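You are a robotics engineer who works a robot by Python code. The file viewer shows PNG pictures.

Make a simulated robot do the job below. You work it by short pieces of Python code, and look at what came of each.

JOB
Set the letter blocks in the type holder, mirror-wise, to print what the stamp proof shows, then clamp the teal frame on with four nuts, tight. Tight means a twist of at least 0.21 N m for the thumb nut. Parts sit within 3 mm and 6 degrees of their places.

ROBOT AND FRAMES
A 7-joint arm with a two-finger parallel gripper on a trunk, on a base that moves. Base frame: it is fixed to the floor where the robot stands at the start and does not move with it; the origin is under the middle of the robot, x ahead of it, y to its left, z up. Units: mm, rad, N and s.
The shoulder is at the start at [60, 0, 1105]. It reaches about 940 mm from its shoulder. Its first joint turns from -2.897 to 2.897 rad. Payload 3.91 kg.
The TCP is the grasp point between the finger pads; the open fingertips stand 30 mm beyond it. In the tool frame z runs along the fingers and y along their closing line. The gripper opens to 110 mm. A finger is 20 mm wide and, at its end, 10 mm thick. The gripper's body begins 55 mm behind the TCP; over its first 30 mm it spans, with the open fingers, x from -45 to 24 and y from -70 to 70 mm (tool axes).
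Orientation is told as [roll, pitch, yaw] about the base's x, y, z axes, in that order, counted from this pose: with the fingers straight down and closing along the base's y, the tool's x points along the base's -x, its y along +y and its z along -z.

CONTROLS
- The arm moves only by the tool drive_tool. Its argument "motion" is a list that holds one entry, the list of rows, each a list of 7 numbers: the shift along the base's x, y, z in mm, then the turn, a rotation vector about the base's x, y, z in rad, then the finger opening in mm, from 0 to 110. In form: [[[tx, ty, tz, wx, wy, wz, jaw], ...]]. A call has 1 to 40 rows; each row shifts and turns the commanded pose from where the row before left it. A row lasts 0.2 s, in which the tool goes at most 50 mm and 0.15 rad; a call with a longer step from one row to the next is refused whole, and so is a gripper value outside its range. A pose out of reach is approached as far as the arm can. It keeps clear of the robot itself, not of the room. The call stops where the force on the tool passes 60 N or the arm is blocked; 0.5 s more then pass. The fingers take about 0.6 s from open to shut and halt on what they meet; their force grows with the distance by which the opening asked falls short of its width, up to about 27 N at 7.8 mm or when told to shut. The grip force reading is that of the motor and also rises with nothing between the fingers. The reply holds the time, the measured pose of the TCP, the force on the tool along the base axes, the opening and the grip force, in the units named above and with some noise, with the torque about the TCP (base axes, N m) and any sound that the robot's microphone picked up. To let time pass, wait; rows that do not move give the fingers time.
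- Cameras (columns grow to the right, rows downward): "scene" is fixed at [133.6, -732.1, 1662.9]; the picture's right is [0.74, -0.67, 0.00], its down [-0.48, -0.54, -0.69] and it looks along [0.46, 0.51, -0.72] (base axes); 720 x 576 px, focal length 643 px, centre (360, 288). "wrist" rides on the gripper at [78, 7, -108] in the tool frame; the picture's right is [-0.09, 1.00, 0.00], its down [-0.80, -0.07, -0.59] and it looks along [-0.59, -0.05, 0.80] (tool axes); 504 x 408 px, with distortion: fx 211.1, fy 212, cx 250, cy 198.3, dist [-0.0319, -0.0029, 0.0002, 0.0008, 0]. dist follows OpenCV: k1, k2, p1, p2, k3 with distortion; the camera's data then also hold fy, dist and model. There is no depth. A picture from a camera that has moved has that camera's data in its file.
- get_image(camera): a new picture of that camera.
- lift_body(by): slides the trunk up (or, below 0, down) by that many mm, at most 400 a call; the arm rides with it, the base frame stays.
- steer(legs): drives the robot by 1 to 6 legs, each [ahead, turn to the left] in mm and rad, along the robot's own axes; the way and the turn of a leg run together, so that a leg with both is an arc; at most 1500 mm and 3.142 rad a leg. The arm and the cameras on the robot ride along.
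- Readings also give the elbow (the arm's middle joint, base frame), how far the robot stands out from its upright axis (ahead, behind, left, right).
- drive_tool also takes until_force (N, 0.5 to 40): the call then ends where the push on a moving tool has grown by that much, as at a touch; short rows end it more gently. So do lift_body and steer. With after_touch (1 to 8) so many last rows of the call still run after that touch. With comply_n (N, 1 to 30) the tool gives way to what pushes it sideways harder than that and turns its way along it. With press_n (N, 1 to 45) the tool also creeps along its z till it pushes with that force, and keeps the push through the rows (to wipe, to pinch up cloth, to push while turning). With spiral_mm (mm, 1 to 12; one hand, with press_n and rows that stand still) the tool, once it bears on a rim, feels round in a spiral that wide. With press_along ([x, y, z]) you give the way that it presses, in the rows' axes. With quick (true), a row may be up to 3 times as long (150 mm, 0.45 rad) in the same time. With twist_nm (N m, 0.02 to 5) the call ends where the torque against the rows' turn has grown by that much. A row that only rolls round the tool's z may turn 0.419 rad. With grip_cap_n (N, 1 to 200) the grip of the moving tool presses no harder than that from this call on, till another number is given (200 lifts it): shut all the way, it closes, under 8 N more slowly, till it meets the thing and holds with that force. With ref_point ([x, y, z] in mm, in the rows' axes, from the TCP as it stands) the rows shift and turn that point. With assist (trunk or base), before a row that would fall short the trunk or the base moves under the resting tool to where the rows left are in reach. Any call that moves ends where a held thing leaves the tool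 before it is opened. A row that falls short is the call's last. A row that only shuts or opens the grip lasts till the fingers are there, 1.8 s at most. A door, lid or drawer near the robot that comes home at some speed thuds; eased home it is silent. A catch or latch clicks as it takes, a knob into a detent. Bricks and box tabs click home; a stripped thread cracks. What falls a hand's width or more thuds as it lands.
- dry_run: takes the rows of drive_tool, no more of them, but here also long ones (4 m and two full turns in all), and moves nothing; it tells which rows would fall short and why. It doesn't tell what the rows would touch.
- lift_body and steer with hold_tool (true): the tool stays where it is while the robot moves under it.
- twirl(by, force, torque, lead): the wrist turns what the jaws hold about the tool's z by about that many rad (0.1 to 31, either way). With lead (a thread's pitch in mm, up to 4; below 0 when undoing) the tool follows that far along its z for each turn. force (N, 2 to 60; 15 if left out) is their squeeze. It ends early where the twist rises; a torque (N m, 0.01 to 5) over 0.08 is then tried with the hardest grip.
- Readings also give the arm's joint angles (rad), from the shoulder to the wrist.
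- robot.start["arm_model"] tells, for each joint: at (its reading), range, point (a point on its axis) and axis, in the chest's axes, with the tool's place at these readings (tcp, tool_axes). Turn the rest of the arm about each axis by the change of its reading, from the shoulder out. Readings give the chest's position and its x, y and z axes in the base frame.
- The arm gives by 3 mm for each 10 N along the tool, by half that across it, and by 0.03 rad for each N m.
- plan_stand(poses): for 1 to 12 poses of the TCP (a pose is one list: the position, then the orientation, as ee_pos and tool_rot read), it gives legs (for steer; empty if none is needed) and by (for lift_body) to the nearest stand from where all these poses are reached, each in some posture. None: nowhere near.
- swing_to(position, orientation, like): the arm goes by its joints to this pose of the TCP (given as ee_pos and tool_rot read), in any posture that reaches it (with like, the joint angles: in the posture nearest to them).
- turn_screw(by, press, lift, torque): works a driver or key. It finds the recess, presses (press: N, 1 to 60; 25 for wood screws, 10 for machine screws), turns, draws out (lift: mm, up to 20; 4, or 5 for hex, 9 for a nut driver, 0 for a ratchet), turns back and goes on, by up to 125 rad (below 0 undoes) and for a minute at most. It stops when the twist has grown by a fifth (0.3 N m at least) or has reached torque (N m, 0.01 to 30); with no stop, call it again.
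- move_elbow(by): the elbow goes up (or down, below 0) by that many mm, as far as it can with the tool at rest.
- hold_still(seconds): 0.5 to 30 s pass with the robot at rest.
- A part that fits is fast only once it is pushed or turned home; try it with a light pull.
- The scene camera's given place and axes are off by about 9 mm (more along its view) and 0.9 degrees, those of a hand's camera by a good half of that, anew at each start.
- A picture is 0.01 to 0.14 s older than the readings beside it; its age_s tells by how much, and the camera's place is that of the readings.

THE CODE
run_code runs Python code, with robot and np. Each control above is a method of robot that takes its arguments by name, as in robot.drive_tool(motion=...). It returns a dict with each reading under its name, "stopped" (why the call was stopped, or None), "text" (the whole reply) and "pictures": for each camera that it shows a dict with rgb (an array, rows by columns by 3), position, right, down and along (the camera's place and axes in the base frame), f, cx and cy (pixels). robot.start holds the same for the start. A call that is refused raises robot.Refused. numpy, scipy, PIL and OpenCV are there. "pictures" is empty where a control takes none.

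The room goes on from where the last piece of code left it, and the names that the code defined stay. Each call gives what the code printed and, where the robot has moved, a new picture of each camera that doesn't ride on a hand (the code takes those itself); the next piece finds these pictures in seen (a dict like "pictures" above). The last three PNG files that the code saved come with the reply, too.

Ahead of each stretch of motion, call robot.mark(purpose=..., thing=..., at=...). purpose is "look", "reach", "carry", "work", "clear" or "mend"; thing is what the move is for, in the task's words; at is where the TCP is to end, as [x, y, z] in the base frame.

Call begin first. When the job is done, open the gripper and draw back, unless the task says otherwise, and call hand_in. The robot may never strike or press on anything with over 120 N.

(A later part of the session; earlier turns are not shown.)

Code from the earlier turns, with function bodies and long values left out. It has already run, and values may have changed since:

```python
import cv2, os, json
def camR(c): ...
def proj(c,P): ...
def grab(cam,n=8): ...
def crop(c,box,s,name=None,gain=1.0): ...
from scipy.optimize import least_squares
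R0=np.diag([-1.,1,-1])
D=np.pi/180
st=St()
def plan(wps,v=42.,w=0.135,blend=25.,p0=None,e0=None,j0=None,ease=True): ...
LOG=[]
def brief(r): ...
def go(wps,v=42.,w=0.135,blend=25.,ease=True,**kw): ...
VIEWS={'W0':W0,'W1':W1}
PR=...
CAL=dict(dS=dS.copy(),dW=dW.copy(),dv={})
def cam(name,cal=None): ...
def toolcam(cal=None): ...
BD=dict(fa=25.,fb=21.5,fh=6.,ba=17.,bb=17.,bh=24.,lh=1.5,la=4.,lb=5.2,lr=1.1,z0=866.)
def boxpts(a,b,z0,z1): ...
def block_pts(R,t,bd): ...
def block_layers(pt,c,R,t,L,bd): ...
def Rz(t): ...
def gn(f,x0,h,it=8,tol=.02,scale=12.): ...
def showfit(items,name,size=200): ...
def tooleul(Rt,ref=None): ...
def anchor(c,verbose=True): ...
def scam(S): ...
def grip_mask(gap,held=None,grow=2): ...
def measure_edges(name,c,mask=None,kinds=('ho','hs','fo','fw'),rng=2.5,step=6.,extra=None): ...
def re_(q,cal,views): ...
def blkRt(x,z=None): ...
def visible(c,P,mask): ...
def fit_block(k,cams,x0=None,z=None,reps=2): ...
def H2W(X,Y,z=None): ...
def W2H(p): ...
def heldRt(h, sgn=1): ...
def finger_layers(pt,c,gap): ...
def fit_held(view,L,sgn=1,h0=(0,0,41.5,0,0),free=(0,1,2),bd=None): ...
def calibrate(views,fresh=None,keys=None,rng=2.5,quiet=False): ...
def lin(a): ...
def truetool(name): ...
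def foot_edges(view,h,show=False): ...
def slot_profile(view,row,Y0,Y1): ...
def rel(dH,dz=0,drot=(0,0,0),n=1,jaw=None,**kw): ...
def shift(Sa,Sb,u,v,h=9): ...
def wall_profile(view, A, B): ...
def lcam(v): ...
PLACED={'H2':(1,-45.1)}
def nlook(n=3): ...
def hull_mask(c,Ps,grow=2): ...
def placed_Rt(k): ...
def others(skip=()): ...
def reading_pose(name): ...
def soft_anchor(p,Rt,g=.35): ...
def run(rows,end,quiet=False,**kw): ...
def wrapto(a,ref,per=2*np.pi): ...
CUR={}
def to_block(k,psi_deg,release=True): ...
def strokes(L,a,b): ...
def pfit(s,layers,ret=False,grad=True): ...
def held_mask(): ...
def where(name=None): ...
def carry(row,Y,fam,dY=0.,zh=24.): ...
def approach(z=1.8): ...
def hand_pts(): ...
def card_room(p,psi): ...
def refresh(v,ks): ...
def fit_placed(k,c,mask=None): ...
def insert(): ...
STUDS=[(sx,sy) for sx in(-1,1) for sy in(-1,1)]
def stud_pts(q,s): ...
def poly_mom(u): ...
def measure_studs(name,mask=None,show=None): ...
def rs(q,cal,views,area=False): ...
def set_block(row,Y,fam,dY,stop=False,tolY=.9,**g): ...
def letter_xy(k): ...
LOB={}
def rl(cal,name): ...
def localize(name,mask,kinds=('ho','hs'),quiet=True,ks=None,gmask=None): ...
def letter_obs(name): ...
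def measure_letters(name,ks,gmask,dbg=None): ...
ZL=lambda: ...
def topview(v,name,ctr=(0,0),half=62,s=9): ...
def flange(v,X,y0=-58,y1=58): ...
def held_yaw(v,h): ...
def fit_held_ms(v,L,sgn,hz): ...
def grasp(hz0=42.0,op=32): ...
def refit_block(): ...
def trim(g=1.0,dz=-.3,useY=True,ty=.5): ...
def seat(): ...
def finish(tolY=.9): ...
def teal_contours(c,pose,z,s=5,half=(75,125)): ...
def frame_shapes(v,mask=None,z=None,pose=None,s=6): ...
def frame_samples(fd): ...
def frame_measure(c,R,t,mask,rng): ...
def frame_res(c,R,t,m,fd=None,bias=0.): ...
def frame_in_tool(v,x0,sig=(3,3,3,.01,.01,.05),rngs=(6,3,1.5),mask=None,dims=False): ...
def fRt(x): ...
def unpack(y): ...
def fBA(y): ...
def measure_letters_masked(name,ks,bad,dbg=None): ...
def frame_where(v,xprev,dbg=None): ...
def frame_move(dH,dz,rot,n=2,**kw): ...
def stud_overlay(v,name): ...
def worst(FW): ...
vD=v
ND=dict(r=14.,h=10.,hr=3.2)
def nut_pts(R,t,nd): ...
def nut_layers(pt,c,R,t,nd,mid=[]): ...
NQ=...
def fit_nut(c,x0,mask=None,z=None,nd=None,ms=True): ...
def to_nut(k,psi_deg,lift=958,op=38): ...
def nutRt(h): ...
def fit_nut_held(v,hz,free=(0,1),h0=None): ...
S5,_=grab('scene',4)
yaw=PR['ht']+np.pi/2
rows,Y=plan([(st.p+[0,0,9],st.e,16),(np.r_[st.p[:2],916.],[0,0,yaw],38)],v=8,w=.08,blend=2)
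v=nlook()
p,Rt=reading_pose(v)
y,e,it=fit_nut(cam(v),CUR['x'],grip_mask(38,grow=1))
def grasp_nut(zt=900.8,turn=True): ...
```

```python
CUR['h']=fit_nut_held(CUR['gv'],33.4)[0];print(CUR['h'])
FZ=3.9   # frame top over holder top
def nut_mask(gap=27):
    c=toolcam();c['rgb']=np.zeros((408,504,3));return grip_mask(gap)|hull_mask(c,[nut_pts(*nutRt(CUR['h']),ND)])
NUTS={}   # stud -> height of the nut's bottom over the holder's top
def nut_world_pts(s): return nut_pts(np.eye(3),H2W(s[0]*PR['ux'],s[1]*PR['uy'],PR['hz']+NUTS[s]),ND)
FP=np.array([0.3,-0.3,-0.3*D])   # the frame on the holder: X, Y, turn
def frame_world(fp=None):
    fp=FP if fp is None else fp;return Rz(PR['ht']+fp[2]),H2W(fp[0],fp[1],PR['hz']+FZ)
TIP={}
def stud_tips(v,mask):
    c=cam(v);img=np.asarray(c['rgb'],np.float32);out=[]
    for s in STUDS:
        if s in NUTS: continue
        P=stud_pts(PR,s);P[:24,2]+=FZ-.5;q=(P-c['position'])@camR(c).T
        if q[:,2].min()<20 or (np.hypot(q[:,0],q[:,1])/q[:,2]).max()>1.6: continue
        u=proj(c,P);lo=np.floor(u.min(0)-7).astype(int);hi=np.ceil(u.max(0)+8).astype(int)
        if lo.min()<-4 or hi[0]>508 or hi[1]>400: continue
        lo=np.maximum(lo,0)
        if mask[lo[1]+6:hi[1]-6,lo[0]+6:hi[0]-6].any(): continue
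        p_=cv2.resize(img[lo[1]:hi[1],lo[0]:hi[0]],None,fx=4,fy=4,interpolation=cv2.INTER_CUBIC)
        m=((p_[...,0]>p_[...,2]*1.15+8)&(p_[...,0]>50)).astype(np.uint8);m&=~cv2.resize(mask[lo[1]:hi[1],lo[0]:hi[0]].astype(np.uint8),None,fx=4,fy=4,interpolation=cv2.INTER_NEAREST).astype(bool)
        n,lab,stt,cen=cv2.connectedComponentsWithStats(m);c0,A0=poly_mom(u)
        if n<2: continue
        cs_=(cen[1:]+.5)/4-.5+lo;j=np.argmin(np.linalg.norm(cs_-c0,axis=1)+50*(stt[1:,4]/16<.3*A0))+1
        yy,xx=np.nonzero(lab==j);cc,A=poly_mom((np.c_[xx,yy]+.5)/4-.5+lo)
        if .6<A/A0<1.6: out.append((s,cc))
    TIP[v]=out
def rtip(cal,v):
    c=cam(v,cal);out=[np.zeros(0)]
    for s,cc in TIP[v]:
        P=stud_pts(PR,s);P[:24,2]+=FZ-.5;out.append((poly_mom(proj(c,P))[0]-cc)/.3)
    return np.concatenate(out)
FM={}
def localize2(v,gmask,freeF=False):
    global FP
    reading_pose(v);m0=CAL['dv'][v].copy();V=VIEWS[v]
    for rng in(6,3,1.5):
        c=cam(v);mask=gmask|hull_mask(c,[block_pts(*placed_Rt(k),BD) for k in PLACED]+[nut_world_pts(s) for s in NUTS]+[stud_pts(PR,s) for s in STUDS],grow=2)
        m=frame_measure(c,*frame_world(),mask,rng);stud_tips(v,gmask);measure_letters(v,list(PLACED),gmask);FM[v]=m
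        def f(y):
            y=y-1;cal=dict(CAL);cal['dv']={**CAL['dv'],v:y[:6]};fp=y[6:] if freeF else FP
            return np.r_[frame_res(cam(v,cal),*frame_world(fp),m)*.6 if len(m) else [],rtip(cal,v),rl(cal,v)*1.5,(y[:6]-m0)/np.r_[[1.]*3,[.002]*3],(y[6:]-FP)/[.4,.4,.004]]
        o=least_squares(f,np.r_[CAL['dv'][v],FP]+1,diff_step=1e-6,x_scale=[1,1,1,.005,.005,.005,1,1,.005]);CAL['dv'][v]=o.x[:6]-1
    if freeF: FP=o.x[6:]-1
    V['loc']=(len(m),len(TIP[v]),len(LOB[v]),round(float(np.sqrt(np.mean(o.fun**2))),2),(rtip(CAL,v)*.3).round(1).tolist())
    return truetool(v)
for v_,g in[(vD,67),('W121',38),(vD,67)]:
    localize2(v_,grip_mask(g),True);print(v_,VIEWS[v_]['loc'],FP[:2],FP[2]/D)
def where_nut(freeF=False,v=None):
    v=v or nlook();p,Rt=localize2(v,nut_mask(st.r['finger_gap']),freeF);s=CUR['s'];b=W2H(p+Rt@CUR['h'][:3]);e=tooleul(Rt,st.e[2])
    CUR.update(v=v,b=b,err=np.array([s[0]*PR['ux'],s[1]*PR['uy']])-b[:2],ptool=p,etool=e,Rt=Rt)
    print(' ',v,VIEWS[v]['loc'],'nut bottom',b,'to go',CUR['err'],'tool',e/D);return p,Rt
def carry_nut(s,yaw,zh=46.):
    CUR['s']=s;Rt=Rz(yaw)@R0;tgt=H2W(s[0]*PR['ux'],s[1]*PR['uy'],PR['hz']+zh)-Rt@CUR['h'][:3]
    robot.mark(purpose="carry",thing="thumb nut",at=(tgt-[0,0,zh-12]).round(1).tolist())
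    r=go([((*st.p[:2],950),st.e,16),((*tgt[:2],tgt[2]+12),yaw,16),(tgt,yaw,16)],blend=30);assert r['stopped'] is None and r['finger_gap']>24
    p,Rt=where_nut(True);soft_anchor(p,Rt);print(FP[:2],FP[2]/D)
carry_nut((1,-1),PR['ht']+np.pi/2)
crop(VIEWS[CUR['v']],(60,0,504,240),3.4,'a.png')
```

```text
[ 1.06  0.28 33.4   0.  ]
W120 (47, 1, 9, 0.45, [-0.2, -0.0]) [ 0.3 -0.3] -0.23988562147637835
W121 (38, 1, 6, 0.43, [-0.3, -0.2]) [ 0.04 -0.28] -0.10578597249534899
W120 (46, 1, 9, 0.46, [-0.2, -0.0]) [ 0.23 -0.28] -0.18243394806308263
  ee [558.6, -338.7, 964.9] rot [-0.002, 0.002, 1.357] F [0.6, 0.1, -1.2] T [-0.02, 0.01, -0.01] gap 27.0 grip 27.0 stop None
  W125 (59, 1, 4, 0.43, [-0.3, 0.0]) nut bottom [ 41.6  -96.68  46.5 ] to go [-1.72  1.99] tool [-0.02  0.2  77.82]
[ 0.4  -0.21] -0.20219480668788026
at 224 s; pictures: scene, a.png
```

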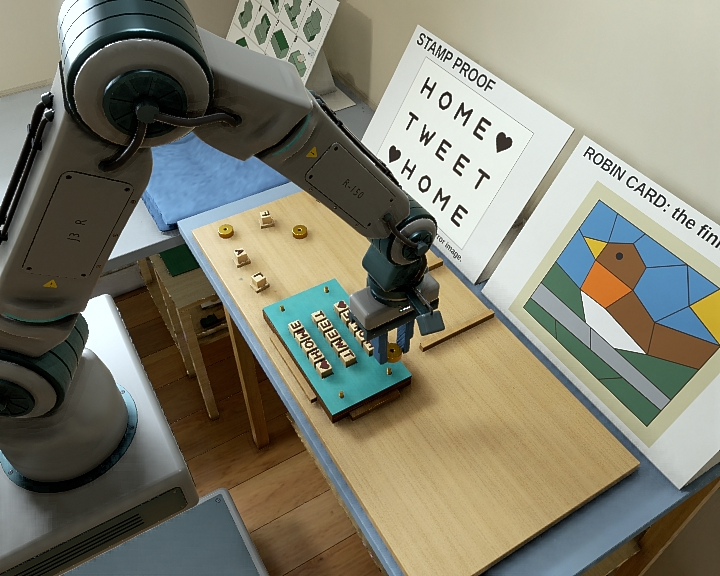

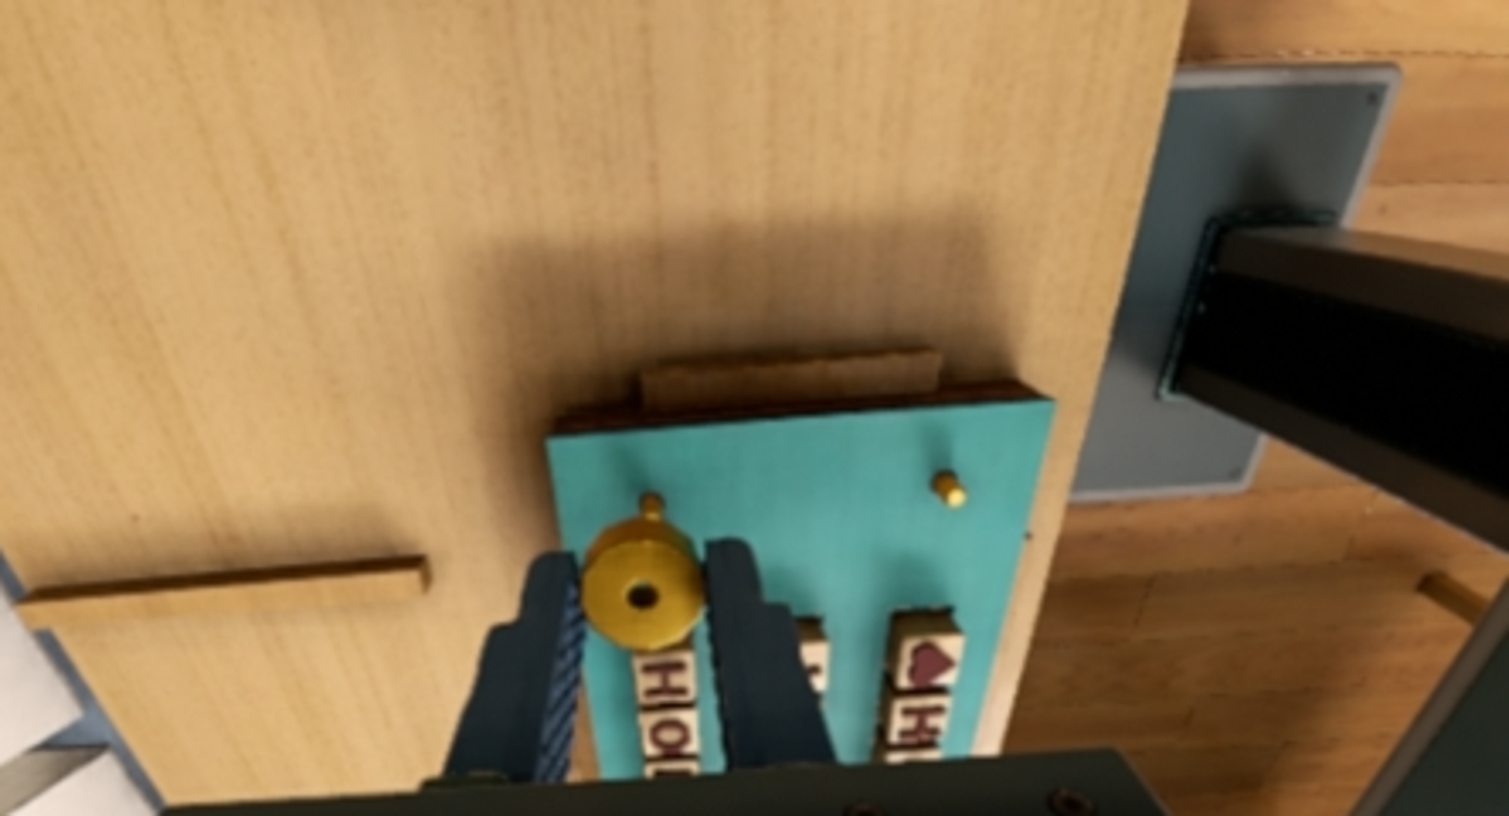

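```python
import inspect
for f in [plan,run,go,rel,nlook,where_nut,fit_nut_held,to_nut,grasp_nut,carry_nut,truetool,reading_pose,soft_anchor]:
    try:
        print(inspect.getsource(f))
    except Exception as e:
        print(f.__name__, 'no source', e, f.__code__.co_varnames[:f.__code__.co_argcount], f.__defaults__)
print(st.p, st.e, st.jaw, st.last_ee)
print({k:v for k,v in st.r.items() if k not in ('pictures',)})
print(CUR)
```

```text
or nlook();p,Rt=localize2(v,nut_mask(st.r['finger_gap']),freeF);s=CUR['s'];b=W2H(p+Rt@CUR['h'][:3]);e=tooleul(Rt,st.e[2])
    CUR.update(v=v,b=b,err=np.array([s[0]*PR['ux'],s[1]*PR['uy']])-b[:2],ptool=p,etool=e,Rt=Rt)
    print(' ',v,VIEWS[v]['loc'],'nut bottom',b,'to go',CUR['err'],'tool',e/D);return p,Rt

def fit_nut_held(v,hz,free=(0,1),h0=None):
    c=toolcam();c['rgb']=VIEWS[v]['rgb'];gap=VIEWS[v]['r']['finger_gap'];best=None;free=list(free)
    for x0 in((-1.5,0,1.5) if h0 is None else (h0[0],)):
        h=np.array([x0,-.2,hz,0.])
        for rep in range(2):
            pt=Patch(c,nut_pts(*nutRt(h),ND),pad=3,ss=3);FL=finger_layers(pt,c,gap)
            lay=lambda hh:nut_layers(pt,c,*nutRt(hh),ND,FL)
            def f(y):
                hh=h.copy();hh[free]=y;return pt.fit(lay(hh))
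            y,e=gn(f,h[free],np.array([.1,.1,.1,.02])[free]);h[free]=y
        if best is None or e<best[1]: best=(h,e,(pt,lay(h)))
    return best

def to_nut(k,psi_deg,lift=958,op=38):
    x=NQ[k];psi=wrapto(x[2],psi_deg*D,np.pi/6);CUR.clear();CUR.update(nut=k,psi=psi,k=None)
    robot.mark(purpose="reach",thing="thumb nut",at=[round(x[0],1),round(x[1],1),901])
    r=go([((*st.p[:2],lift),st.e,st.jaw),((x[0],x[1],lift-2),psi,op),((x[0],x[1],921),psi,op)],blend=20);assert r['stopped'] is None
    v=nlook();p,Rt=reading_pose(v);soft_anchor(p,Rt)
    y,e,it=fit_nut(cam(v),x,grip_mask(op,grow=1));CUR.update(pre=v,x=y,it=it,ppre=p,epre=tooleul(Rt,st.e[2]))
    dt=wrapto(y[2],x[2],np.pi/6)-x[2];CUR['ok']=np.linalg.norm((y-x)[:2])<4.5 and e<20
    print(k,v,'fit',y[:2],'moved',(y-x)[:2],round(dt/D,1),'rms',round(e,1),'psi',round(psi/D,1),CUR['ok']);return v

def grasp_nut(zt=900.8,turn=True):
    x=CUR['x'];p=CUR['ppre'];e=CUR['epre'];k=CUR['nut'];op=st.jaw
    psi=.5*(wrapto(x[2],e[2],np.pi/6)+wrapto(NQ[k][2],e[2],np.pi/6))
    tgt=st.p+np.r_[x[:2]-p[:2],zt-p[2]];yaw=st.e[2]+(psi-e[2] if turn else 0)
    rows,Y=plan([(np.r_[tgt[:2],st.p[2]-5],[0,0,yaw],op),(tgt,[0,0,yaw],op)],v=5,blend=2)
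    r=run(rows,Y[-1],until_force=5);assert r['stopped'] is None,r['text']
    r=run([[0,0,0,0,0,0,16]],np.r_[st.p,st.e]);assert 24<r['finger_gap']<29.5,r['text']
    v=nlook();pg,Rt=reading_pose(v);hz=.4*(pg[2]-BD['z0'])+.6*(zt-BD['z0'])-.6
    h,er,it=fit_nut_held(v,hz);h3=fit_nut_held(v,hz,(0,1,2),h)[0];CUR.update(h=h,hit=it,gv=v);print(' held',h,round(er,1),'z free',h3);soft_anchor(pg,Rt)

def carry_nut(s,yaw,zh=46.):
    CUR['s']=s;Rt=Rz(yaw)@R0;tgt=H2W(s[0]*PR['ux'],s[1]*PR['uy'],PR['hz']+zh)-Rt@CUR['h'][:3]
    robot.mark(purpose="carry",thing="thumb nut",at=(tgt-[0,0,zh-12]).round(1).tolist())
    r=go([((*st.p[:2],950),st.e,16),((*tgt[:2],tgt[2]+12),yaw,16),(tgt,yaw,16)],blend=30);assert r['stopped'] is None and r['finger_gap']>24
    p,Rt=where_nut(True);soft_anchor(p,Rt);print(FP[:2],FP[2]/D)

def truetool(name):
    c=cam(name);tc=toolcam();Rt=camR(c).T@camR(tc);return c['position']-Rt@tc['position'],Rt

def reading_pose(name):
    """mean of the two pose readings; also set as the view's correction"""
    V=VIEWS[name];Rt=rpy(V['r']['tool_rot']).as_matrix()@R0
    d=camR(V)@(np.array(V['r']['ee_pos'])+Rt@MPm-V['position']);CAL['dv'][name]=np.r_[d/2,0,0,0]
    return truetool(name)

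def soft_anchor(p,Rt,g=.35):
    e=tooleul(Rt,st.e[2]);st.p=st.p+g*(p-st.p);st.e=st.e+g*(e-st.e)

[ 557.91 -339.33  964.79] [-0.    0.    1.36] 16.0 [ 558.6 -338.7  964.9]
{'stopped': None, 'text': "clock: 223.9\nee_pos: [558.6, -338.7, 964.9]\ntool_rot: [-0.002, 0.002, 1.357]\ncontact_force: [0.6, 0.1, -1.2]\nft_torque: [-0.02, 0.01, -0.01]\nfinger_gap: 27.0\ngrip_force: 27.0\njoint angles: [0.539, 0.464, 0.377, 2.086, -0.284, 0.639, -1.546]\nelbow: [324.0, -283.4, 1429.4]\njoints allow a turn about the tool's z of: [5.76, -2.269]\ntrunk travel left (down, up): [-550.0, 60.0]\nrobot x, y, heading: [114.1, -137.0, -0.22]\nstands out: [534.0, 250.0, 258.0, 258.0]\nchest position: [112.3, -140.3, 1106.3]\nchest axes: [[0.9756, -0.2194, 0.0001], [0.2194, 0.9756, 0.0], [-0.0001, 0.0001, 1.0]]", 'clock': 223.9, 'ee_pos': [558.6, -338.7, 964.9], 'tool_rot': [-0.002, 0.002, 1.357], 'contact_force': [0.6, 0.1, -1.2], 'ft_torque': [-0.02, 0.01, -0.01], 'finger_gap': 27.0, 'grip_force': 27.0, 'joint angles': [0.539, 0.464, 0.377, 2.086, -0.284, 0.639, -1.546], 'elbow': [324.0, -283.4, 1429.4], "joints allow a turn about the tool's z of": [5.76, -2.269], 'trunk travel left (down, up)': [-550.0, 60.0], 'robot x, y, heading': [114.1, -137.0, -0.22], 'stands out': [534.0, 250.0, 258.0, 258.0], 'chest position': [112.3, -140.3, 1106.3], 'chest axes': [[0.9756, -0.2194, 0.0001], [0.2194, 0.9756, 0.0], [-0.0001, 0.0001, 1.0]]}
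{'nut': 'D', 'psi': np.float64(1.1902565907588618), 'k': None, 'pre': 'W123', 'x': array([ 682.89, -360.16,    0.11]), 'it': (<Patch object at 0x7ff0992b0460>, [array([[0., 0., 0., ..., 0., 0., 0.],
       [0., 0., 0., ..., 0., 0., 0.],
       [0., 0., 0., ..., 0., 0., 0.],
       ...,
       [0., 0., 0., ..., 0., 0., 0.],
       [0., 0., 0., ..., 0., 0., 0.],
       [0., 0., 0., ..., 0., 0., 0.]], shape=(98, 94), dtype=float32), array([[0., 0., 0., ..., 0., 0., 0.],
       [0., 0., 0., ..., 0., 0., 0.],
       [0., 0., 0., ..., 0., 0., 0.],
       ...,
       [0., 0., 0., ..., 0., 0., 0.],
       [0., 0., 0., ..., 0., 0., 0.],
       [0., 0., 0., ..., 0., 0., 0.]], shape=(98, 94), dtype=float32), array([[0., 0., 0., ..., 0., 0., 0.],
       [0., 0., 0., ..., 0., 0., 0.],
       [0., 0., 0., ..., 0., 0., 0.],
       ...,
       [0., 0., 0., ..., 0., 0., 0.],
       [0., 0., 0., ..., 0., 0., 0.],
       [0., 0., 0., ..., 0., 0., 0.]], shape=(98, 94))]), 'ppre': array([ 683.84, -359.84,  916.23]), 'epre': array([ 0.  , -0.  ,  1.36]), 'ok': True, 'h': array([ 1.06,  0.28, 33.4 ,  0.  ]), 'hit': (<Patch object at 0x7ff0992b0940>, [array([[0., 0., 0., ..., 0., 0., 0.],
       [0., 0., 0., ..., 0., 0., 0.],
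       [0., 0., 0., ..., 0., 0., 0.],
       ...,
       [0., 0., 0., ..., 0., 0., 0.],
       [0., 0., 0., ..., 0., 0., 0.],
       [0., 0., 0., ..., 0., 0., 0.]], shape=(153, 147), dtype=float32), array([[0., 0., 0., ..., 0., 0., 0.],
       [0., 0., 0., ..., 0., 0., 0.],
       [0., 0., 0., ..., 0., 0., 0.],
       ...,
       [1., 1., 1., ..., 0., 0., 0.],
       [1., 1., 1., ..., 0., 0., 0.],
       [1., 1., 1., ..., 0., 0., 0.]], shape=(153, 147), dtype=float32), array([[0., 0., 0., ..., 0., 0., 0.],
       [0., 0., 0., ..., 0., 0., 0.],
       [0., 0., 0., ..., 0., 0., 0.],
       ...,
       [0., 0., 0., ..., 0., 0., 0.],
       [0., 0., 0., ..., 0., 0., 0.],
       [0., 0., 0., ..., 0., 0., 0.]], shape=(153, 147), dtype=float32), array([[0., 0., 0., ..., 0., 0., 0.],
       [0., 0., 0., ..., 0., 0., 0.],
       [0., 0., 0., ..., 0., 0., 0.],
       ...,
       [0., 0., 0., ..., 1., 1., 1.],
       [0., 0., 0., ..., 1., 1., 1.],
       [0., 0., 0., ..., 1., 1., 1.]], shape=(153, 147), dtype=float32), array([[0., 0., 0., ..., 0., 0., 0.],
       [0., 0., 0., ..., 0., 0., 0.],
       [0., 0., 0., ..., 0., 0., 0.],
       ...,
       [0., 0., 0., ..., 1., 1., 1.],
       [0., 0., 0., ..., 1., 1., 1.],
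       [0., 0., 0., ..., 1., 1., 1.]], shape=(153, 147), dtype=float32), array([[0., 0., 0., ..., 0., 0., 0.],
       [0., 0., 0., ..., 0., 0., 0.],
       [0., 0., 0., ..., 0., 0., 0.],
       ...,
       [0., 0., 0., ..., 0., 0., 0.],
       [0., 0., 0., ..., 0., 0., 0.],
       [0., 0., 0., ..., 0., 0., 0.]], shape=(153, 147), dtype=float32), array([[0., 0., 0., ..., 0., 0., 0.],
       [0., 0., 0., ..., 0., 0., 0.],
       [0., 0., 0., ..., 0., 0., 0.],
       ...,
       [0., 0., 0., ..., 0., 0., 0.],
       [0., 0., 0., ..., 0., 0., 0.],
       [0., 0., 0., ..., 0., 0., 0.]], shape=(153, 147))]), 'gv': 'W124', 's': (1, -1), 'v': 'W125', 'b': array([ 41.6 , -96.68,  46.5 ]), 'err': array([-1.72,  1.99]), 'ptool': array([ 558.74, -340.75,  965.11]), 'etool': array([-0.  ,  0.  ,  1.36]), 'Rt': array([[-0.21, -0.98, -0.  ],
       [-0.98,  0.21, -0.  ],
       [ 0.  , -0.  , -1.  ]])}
at 224 s; pictures: none, as the robot has not moved
```

```python
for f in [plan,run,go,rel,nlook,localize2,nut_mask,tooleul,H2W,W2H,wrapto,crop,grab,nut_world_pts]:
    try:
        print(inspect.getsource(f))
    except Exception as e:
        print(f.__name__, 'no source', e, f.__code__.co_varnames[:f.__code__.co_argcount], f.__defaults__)
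print(PR, ND, NQ, FP, FZ)
from PIL import Image
Image.fromarray(VIEWS['W125']['rgb']).resize((1512,1224),Image.LANCZOS).save('/tmp/w125.png')
```

```text
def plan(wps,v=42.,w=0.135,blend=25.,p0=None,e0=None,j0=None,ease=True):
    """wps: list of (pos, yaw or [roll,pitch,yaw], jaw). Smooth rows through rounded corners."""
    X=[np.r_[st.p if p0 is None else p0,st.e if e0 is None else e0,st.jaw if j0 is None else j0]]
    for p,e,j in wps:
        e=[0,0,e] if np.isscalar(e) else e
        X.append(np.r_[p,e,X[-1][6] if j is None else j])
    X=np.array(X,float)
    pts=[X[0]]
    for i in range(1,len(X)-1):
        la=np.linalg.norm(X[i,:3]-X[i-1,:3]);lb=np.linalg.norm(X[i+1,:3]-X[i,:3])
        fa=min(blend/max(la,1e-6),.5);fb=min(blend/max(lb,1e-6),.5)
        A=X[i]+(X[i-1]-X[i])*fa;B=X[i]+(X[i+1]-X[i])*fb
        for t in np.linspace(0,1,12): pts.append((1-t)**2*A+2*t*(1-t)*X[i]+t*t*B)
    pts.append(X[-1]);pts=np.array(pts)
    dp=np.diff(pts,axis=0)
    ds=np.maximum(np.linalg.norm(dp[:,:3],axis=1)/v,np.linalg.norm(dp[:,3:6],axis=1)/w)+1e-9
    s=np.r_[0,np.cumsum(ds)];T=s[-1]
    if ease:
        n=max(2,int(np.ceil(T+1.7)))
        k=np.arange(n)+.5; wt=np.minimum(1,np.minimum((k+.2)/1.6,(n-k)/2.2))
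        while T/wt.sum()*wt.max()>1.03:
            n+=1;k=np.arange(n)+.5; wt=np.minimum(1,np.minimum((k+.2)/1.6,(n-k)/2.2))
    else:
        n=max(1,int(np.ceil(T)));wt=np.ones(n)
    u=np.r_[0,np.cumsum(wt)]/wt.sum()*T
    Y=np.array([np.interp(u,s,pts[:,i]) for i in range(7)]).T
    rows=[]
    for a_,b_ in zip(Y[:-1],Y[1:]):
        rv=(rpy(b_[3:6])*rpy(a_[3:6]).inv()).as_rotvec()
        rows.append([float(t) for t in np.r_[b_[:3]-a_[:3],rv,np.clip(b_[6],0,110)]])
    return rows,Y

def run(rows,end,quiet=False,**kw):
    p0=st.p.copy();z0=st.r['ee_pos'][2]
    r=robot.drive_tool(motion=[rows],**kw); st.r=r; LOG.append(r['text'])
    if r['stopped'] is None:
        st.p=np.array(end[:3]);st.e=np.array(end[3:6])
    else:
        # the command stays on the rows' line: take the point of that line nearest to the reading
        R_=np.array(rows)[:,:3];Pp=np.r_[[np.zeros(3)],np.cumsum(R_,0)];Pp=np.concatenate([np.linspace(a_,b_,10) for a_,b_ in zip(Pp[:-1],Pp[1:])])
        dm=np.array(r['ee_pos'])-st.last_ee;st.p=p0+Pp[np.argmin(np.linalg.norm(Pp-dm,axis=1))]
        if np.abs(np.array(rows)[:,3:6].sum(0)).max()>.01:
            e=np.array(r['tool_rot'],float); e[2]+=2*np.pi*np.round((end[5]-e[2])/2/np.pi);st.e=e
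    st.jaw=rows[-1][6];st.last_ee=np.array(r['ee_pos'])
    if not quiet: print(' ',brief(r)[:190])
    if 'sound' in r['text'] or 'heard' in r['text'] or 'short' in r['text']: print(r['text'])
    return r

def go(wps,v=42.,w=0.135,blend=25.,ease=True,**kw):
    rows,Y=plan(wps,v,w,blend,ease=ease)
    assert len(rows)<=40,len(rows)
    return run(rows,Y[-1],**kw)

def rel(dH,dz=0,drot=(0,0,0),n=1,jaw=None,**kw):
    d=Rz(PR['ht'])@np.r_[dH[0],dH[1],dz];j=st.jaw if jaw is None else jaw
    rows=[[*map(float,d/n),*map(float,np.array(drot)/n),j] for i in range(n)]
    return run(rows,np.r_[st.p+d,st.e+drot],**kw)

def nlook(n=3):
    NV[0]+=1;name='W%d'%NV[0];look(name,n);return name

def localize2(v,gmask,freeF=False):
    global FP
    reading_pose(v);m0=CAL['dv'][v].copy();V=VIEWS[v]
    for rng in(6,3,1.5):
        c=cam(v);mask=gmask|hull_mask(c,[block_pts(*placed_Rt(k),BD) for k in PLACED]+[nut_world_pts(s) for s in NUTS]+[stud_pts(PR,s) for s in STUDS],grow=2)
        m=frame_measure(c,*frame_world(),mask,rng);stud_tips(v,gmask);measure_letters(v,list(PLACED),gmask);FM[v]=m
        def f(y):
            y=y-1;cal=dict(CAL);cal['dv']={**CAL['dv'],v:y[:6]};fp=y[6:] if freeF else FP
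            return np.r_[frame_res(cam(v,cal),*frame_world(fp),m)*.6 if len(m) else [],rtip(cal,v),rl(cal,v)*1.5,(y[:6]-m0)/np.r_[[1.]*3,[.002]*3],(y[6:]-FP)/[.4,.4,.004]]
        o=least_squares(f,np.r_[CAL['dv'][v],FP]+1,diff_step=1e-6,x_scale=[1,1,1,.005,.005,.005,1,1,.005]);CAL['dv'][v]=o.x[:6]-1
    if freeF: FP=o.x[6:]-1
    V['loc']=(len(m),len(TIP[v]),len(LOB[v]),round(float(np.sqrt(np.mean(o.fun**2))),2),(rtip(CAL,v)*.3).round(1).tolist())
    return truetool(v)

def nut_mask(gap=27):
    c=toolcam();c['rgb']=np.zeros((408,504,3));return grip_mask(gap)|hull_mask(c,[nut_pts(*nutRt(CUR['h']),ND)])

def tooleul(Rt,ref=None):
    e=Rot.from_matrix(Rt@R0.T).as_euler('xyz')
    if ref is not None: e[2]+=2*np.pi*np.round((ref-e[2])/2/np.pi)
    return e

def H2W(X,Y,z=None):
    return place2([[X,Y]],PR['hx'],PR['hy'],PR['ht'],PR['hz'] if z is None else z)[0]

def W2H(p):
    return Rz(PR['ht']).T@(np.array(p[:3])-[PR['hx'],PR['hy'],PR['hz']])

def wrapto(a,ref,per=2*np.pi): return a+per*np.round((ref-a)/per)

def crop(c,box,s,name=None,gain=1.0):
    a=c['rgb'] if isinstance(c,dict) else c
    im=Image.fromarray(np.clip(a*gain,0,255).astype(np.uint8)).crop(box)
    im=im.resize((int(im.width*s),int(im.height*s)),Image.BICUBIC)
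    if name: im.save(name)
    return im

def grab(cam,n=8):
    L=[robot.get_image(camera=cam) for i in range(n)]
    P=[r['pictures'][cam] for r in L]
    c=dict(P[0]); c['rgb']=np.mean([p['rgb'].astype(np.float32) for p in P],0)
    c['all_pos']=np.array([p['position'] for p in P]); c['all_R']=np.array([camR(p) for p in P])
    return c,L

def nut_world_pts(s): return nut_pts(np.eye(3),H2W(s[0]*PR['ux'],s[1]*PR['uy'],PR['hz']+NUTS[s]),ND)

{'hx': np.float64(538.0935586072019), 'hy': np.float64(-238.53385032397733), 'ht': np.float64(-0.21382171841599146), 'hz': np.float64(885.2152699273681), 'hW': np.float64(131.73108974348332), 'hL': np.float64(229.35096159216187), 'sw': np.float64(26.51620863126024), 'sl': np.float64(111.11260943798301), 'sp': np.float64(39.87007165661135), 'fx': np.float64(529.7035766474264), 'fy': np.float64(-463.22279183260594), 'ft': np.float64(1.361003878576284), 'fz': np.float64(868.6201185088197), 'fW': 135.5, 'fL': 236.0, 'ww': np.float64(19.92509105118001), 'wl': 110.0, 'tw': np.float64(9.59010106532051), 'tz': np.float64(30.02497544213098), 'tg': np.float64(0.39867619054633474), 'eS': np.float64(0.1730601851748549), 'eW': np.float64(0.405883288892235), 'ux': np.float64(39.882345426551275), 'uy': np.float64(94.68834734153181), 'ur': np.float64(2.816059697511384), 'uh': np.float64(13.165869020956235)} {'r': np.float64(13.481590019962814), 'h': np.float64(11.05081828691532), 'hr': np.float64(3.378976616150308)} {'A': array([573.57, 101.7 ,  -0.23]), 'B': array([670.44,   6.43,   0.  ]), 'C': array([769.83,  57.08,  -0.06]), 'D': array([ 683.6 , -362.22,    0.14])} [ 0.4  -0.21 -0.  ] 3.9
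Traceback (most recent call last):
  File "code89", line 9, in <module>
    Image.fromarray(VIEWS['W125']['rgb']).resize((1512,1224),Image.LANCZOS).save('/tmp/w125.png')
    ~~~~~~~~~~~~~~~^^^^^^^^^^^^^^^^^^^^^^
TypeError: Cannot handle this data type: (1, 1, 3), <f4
at 224 s; pictures: none, as the robot has not moved
```

```python
s=CUR['s']
tgt=st.p+Rz(PR['ht'])@np.r_[CUR['err'],15.8-CUR['b'][2]]
robot.mark(purpose="carry",thing="thumb nut",at=(tgt-[0,0,3]).round(1).tolist())
mid=np.r_[tgt[:2],st.p[2]-14]
r=go([(mid,st.e,16),(tgt,st.e,16)],v=6,blend=5,until_force=5)
print(r['stopped'])
p,Rt=where_nut()
crop(VIEWS[CUR['v']],(100,80,400,330),4,'/tmp/a.png')
```

```text
ee [555.8, -335.9, 933.8] rot [-0.002, 0.004, 1.357] F [-0.1, -0.3, -0.7] T [0.02, 0.01, 0.04] gap 27.0 grip 26.9 stop None
None
  W126 (43, 1, 0, 0.5, [-0.3, -0.1]) nut bottom [ 39.39 -94.59  15.47] to go [ 0.49 -0.1 ] tool [-0.09  0.23 77.75]
at 226 s; pictures: scene, a.png
```

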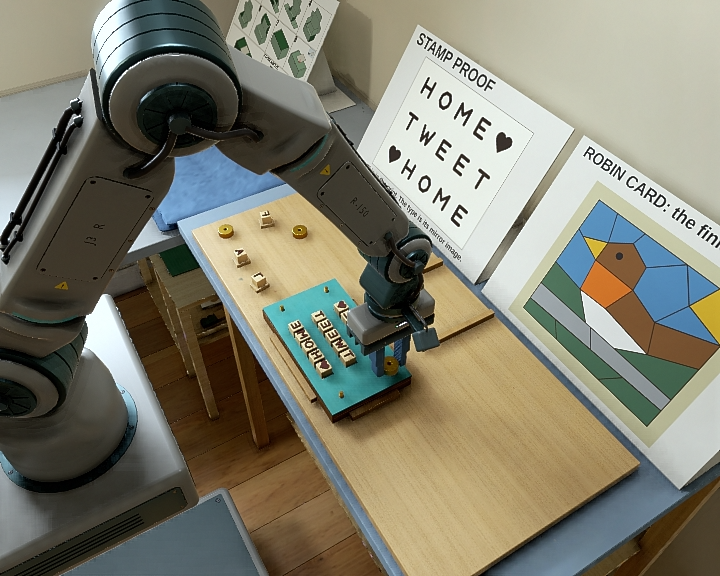

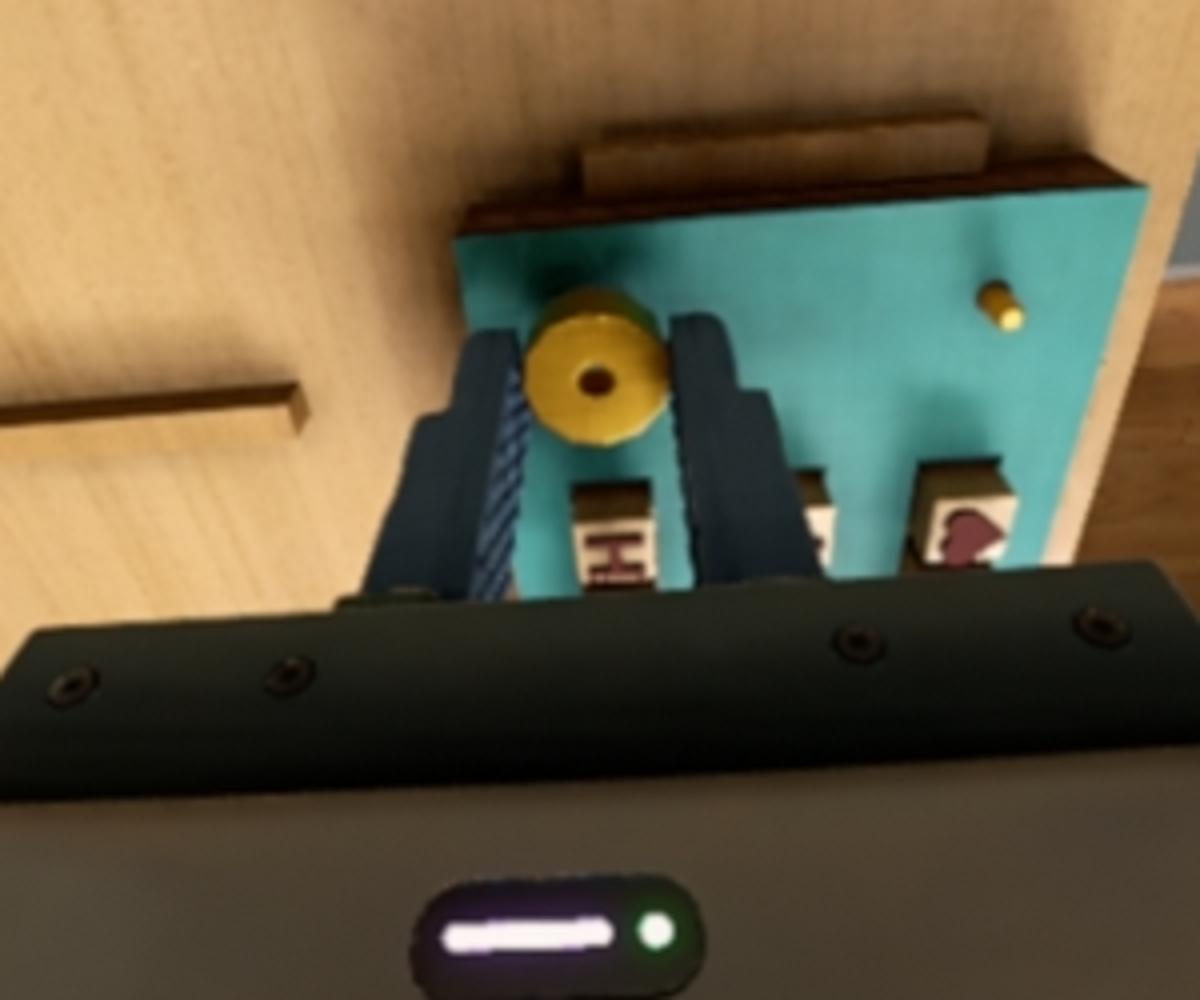

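```python
d=Rz(PR['ht'])@np.r_[CUR['err']*.9,0]
rows=[[d[0],d[1],-1.0,0,0,0,16]]+[[0,0,-1.0,0,0,0,16]]*9
r=run([list(map(float,x)) for x in rows],np.r_[st.p+d+[0,0,-10],st.e],until_force=3)
print(r['text'])
p,Rt=where_nut()
crop(VIEWS[CUR['v']],(170,100,330,230),6,'/tmp/a.png')
```

```text
ee [556.8, -337.2, 927.8] rot [-0.002, 0.004, 1.357] F [-0.3, 0.3, 0.2] T [-0.03, -0.01, 0.0] gap 27.0 grip 26.9 stop stopped in row 8: the force on the tool changed by as much as was asked;
clock: 227.9
ee_pos: [556.8, -337.2, 927.8]
tool_rot: [-0.002, 0.004, 1.357]
contact_force: [-0.3, 0.3, 0.2]
ft_torque: [-0.03, -0.01, 0.0]
finger_gap: 27.0
grip_force: 26.9
joint angles: [0.499, 0.538, 0.333, 2.107, -0.335, 0.545, -1.499]
elbow: [348.1, -290.7, 1412.7]
joints allow a turn about the tool's z of: [5.76, -2.269]
trunk travel left (down, up): [-550.0, 60.0]
robot x, y, heading: [114.0, -137.0, -0.22]
stands out: [533.0, 250.0, 258.0, 258.0]
chest position: [112.4, -140.4, 1106.2]
chest axes: [[0.9756, -0.2194, 0.0], [0.2194, 0.9756, 0.0], [0.0, 0.0, 1.0]]
stopped in row 8: the force on the tool changed by as much as was asked; the commanded pose now lies on the row's line, as far along as the tool got
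  W127 (39, 1, 0, 0.52, [-0.4, -0.2]) nut bottom [ 39.49 -94.78   8.91] to go [0.39 0.09] tool [-0.15  0.15 77.8 ]
at 228 s; pictures: scene, a.png
```

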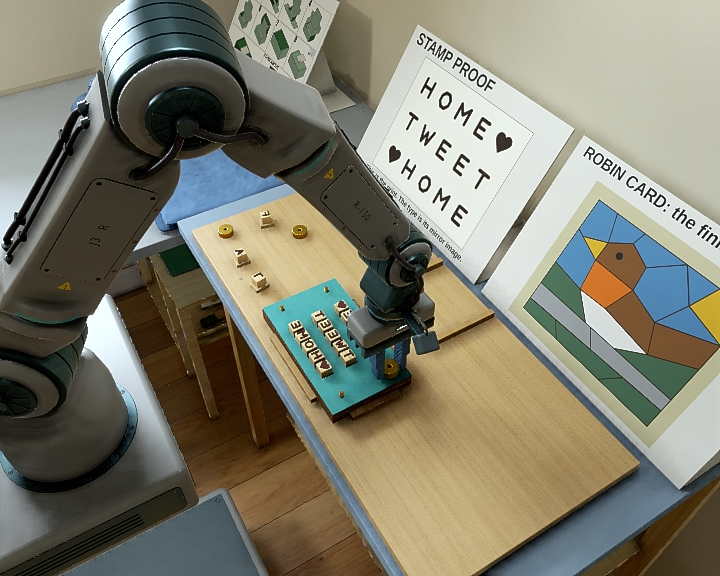

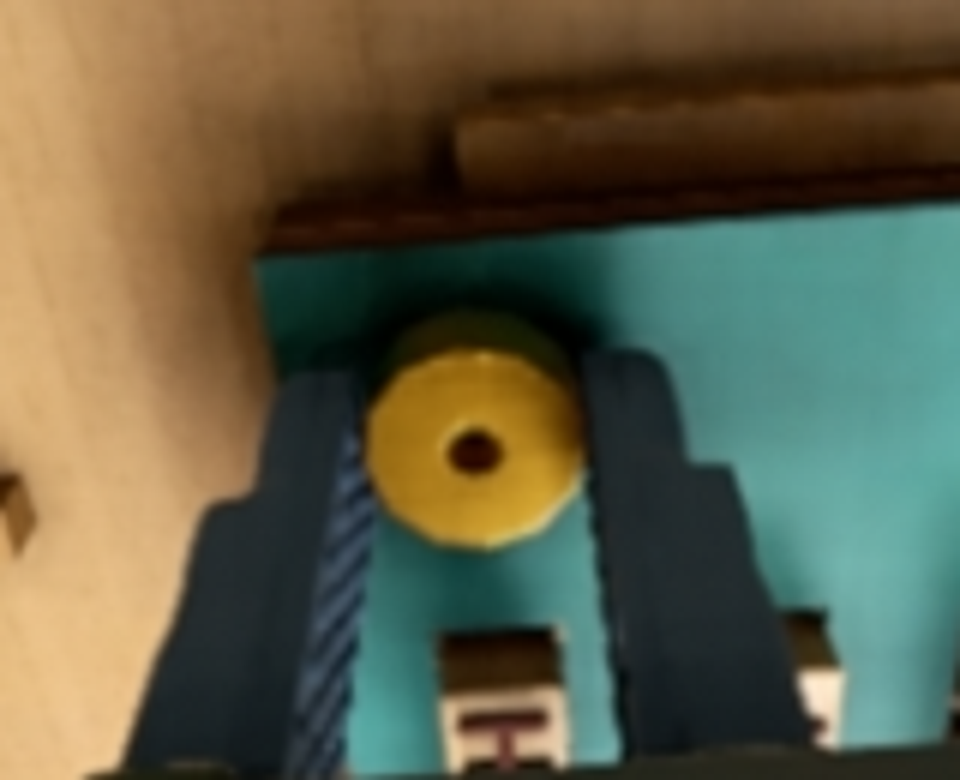

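```python
for s_ in [(1,-1),(-1,1),(1,1),(-1,-1)]:
    p_=H2W(s_[0]*PR['ux'],s_[1]*PR['uy'],922)
    print(s_,[np.round(card_room(p_,a*D)) for a in range(-180,180,30)])
```

```text
(1, -1) [np.float64(192.0), np.float64(198.0), np.float64(206.0), np.float64(203.0), np.float64(200.0), np.float64(216.0), np.float64(221.0), np.float64(201.0), np.float64(201.0), np.float64(207.0), np.float64(212.0), np.float64(195.0)]
(-1, 1) [np.float64(270.0), np.float64(274.0), np.float64(285.0), np.float64(283.0), np.float64(277.0), np.float64(294.0), np.float64(302.0), np.float64(280.0), np.float64(278.0), np.float64(286.0), np.float64(288.0), np.float64(273.0)]
(1, 1) [np.float64(199.0), np.float64(203.0), np.float64(213.0), np.float64(211.0), np.float64(206.0), np.float64(222.0), np.float64(231.0), np.float64(209.0), np.float64(207.0), np.float64(215.0), np.float64(217.0), np.float64(202.0)]
(-1, -1) [np.float64(262.0), np.float64(268.0), np.float64(276.0), np.float64(272.0), np.float64(269.0), np.float64(286.0), np.float64(291.0), np.float64(271.0), np.float64(270.0), np.float64(276.0), np.float64(281.0), np.float64(265.0)]
at 228 s; pictures: none, as the robot has not moved
```

```python
def first_stroke(ang,press=4.,tw=.16):
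    Rt=Rz(st.e[2])@R0;ref=Rt@np.r_[CUR['h'][:2],0]
    n=int(np.ceil(ang/.41));rows=[[0,0,0,0,0,-ang/n,16] for i in range(n)]
    robot.mark(purpose="work",thing="thumb nut",at=np.round(st.p,1).tolist())
    e0=st.e[2]
    r=robot.drive_tool(motion=[rows],press_n=press,twist_nm=tw,ref_point=[float(x) for x in ref]);st.r=r;LOG.append(r['text'])
    return r,e0
def resync(r,yawref=None):
    st.r=r;st.p=np.array(r['ee_pos'],float);st.last_ee=st.p.copy();e=np.array(r['tool_rot'],float)
    # continuous yaw from the room that joint 7 has left
    room=r["joints allow a turn about the tool's z of"]
    e[2]=wrapto(e[2],(1.357-5.76+room[0]) if yawref is None else yawref);st.e=e
try:
    r,e0=first_stroke(5.236)
    print(r['text']);resync(r);print(st.e)
    p,Rt=where_nut()
    crop(VIEWS[CUR['v']],(100,60,400,260),4,'/tmp/a.png')
except robot.Refused as e: print('refused',e)
```

```text
clock: 231.3
ee_pos: [554.4, -336.4, 926.7]
tool_rot: [-0.001, 0.005, 2.397]
contact_force: [-3.1, -2.4, 0.9]
ft_torque: [0.0, 0.06, 0.02]
finger_gap: 27.0
grip_force: 27.1
joint angles: [-0.52, 0.747, -0.935, 2.11, 0.915, 0.759, 2.648]
elbow: [441.9, -100.5, 1365.9]
joints allow a turn about the tool's z of: [0.524, -6.283]
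trunk travel left (down, up): [-550.0, 60.0]
robot x, y, heading: [114.0, -137.0, -0.22]
stands out: [565.0, 250.0, 258.0, 258.0]
chest position: [112.1, -140.5, 1106.3]
chest axes: [[0.9756, -0.2194, 0.0002], [0.2194, 0.9756, 0.0002], [-0.0003, -0.0002, 1.0]]
[-0.    0.01 -3.89]
  W128 (40, 0, 0, 0.53, []) nut bottom [ 39.96 -95.1    7.28] to go [-0.08  0.41] tool [   0.17    0.22 -222.65]
at 231 s; pictures: scene, a.png
```

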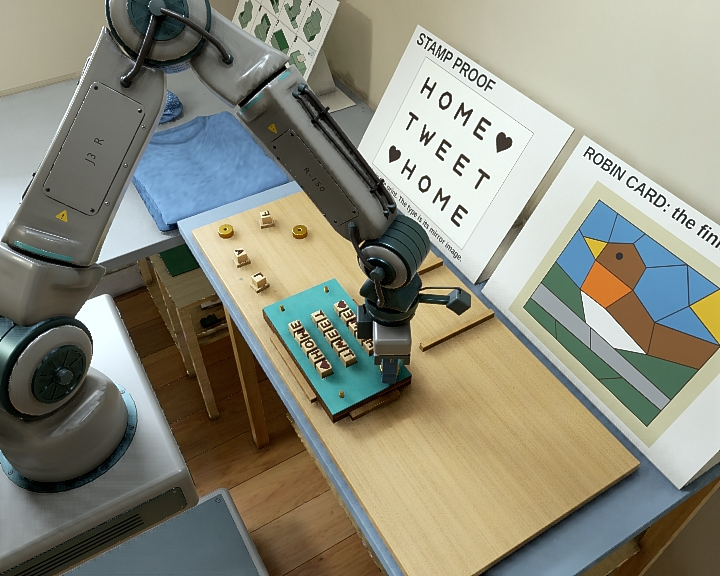

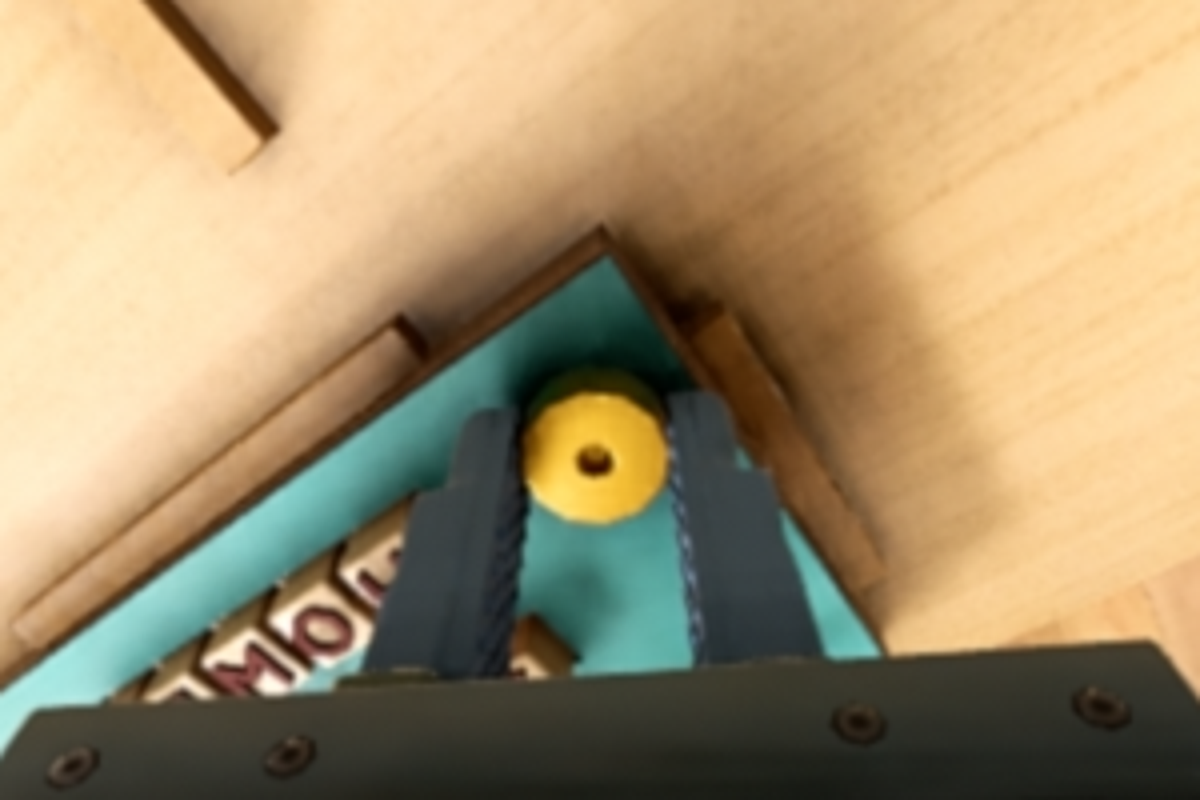

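```python
def back_and_centre(back,up,shift):
    n=int(np.ceil(back/.41));d=np.r_[shift[:2],up]
    rows=[[0,0,0,0,0,0,36]]+[[*map(float,d/n),0,0,back/n,36] for i in range(n)]
    r=robot.drive_tool(motion=[rows]);LOG.append(r['text']);resync(r,st.e[2]+back);st.jaw=36;print(brief(r));return r
# commanded pose is pushed aside by the side force; aim the tool's axis at the stud
F=np.array(st.r['contact_force']);ax=H2W(s[0]*PR['ux'],s[1]*PR['uy'])
shift=(CUR['Rt']@np.r_[CUR['h'][:2],0])[:2]+F[:2]*.15
print('shift',shift,'by stud',ax[:2]-CUR['ptool'][:2])
try:
    r=back_and_centre(120*D,2.0,shift)
    v=nlook();p,Rt=localize2(v,grip_mask(36)|hull_mask(cam(v),[nut_pts(np.eye(3),H2W(s[0]*PR['ux'],s[1]*PR['uy'],PR['hz']+7.3),ND)],grow=4))
    print(VIEWS[v]['loc'],'tips',W2H(p+Rt@[0,0,32.2]),tooleul(Rt)/D);print(r['text'])
    crop(VIEWS[v],(100,60,400,260),4,'/tmp/a.png')
except robot.Refused as e: print('refused',e)
```

```text
shift [ 0.12 -1.28] by stud [ 0.63 -0.66]
ee [554.4, -336.1, 926.7] rot [-0.003, -0.002, -1.783] F [0.3, 0.6, -0.4] T [-0.01, -0.01, -0.05] gap 35.9 grip 0.1 stop None
(57, 1, 8, 0.4, [-0.2, -0.4]) tips [ 38.46 -92.69   9.46] [   0.02   -0.17 -102.16]
clock: 233.4
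ee_pos: [554.4, -336.1, 926.7]
tool_rot: [-0.003, -0.002, -1.783]
contact_force: [0.3, 0.6, -0.4]
ft_torque: [-0.01, -0.01, -0.05]
finger_gap: 35.9
grip_force: 0.1
joint angles: [-0.15, 0.56, -0.449, 2.108, 0.44, 0.565, 0.946]
elbow: [398.5, -185.1, 1410.6]
joints allow a turn about the tool's z of: [2.618, -5.411]
trunk travel left (down, up): [-550.0, 60.0]
robot x, y, heading: [114.0, -137.0, -0.22]
stands out: [536.0, 250.0, 258.0, 258.0]
chest position: [112.4, -140.2, 1106.3]
chest axes: [[0.9756, -0.2195, -0.0001], [0.2195, 0.9756, -0.0002], [0.0001, 0.0001, 1.0]]
at 233 s; pictures: scene, a.png
```

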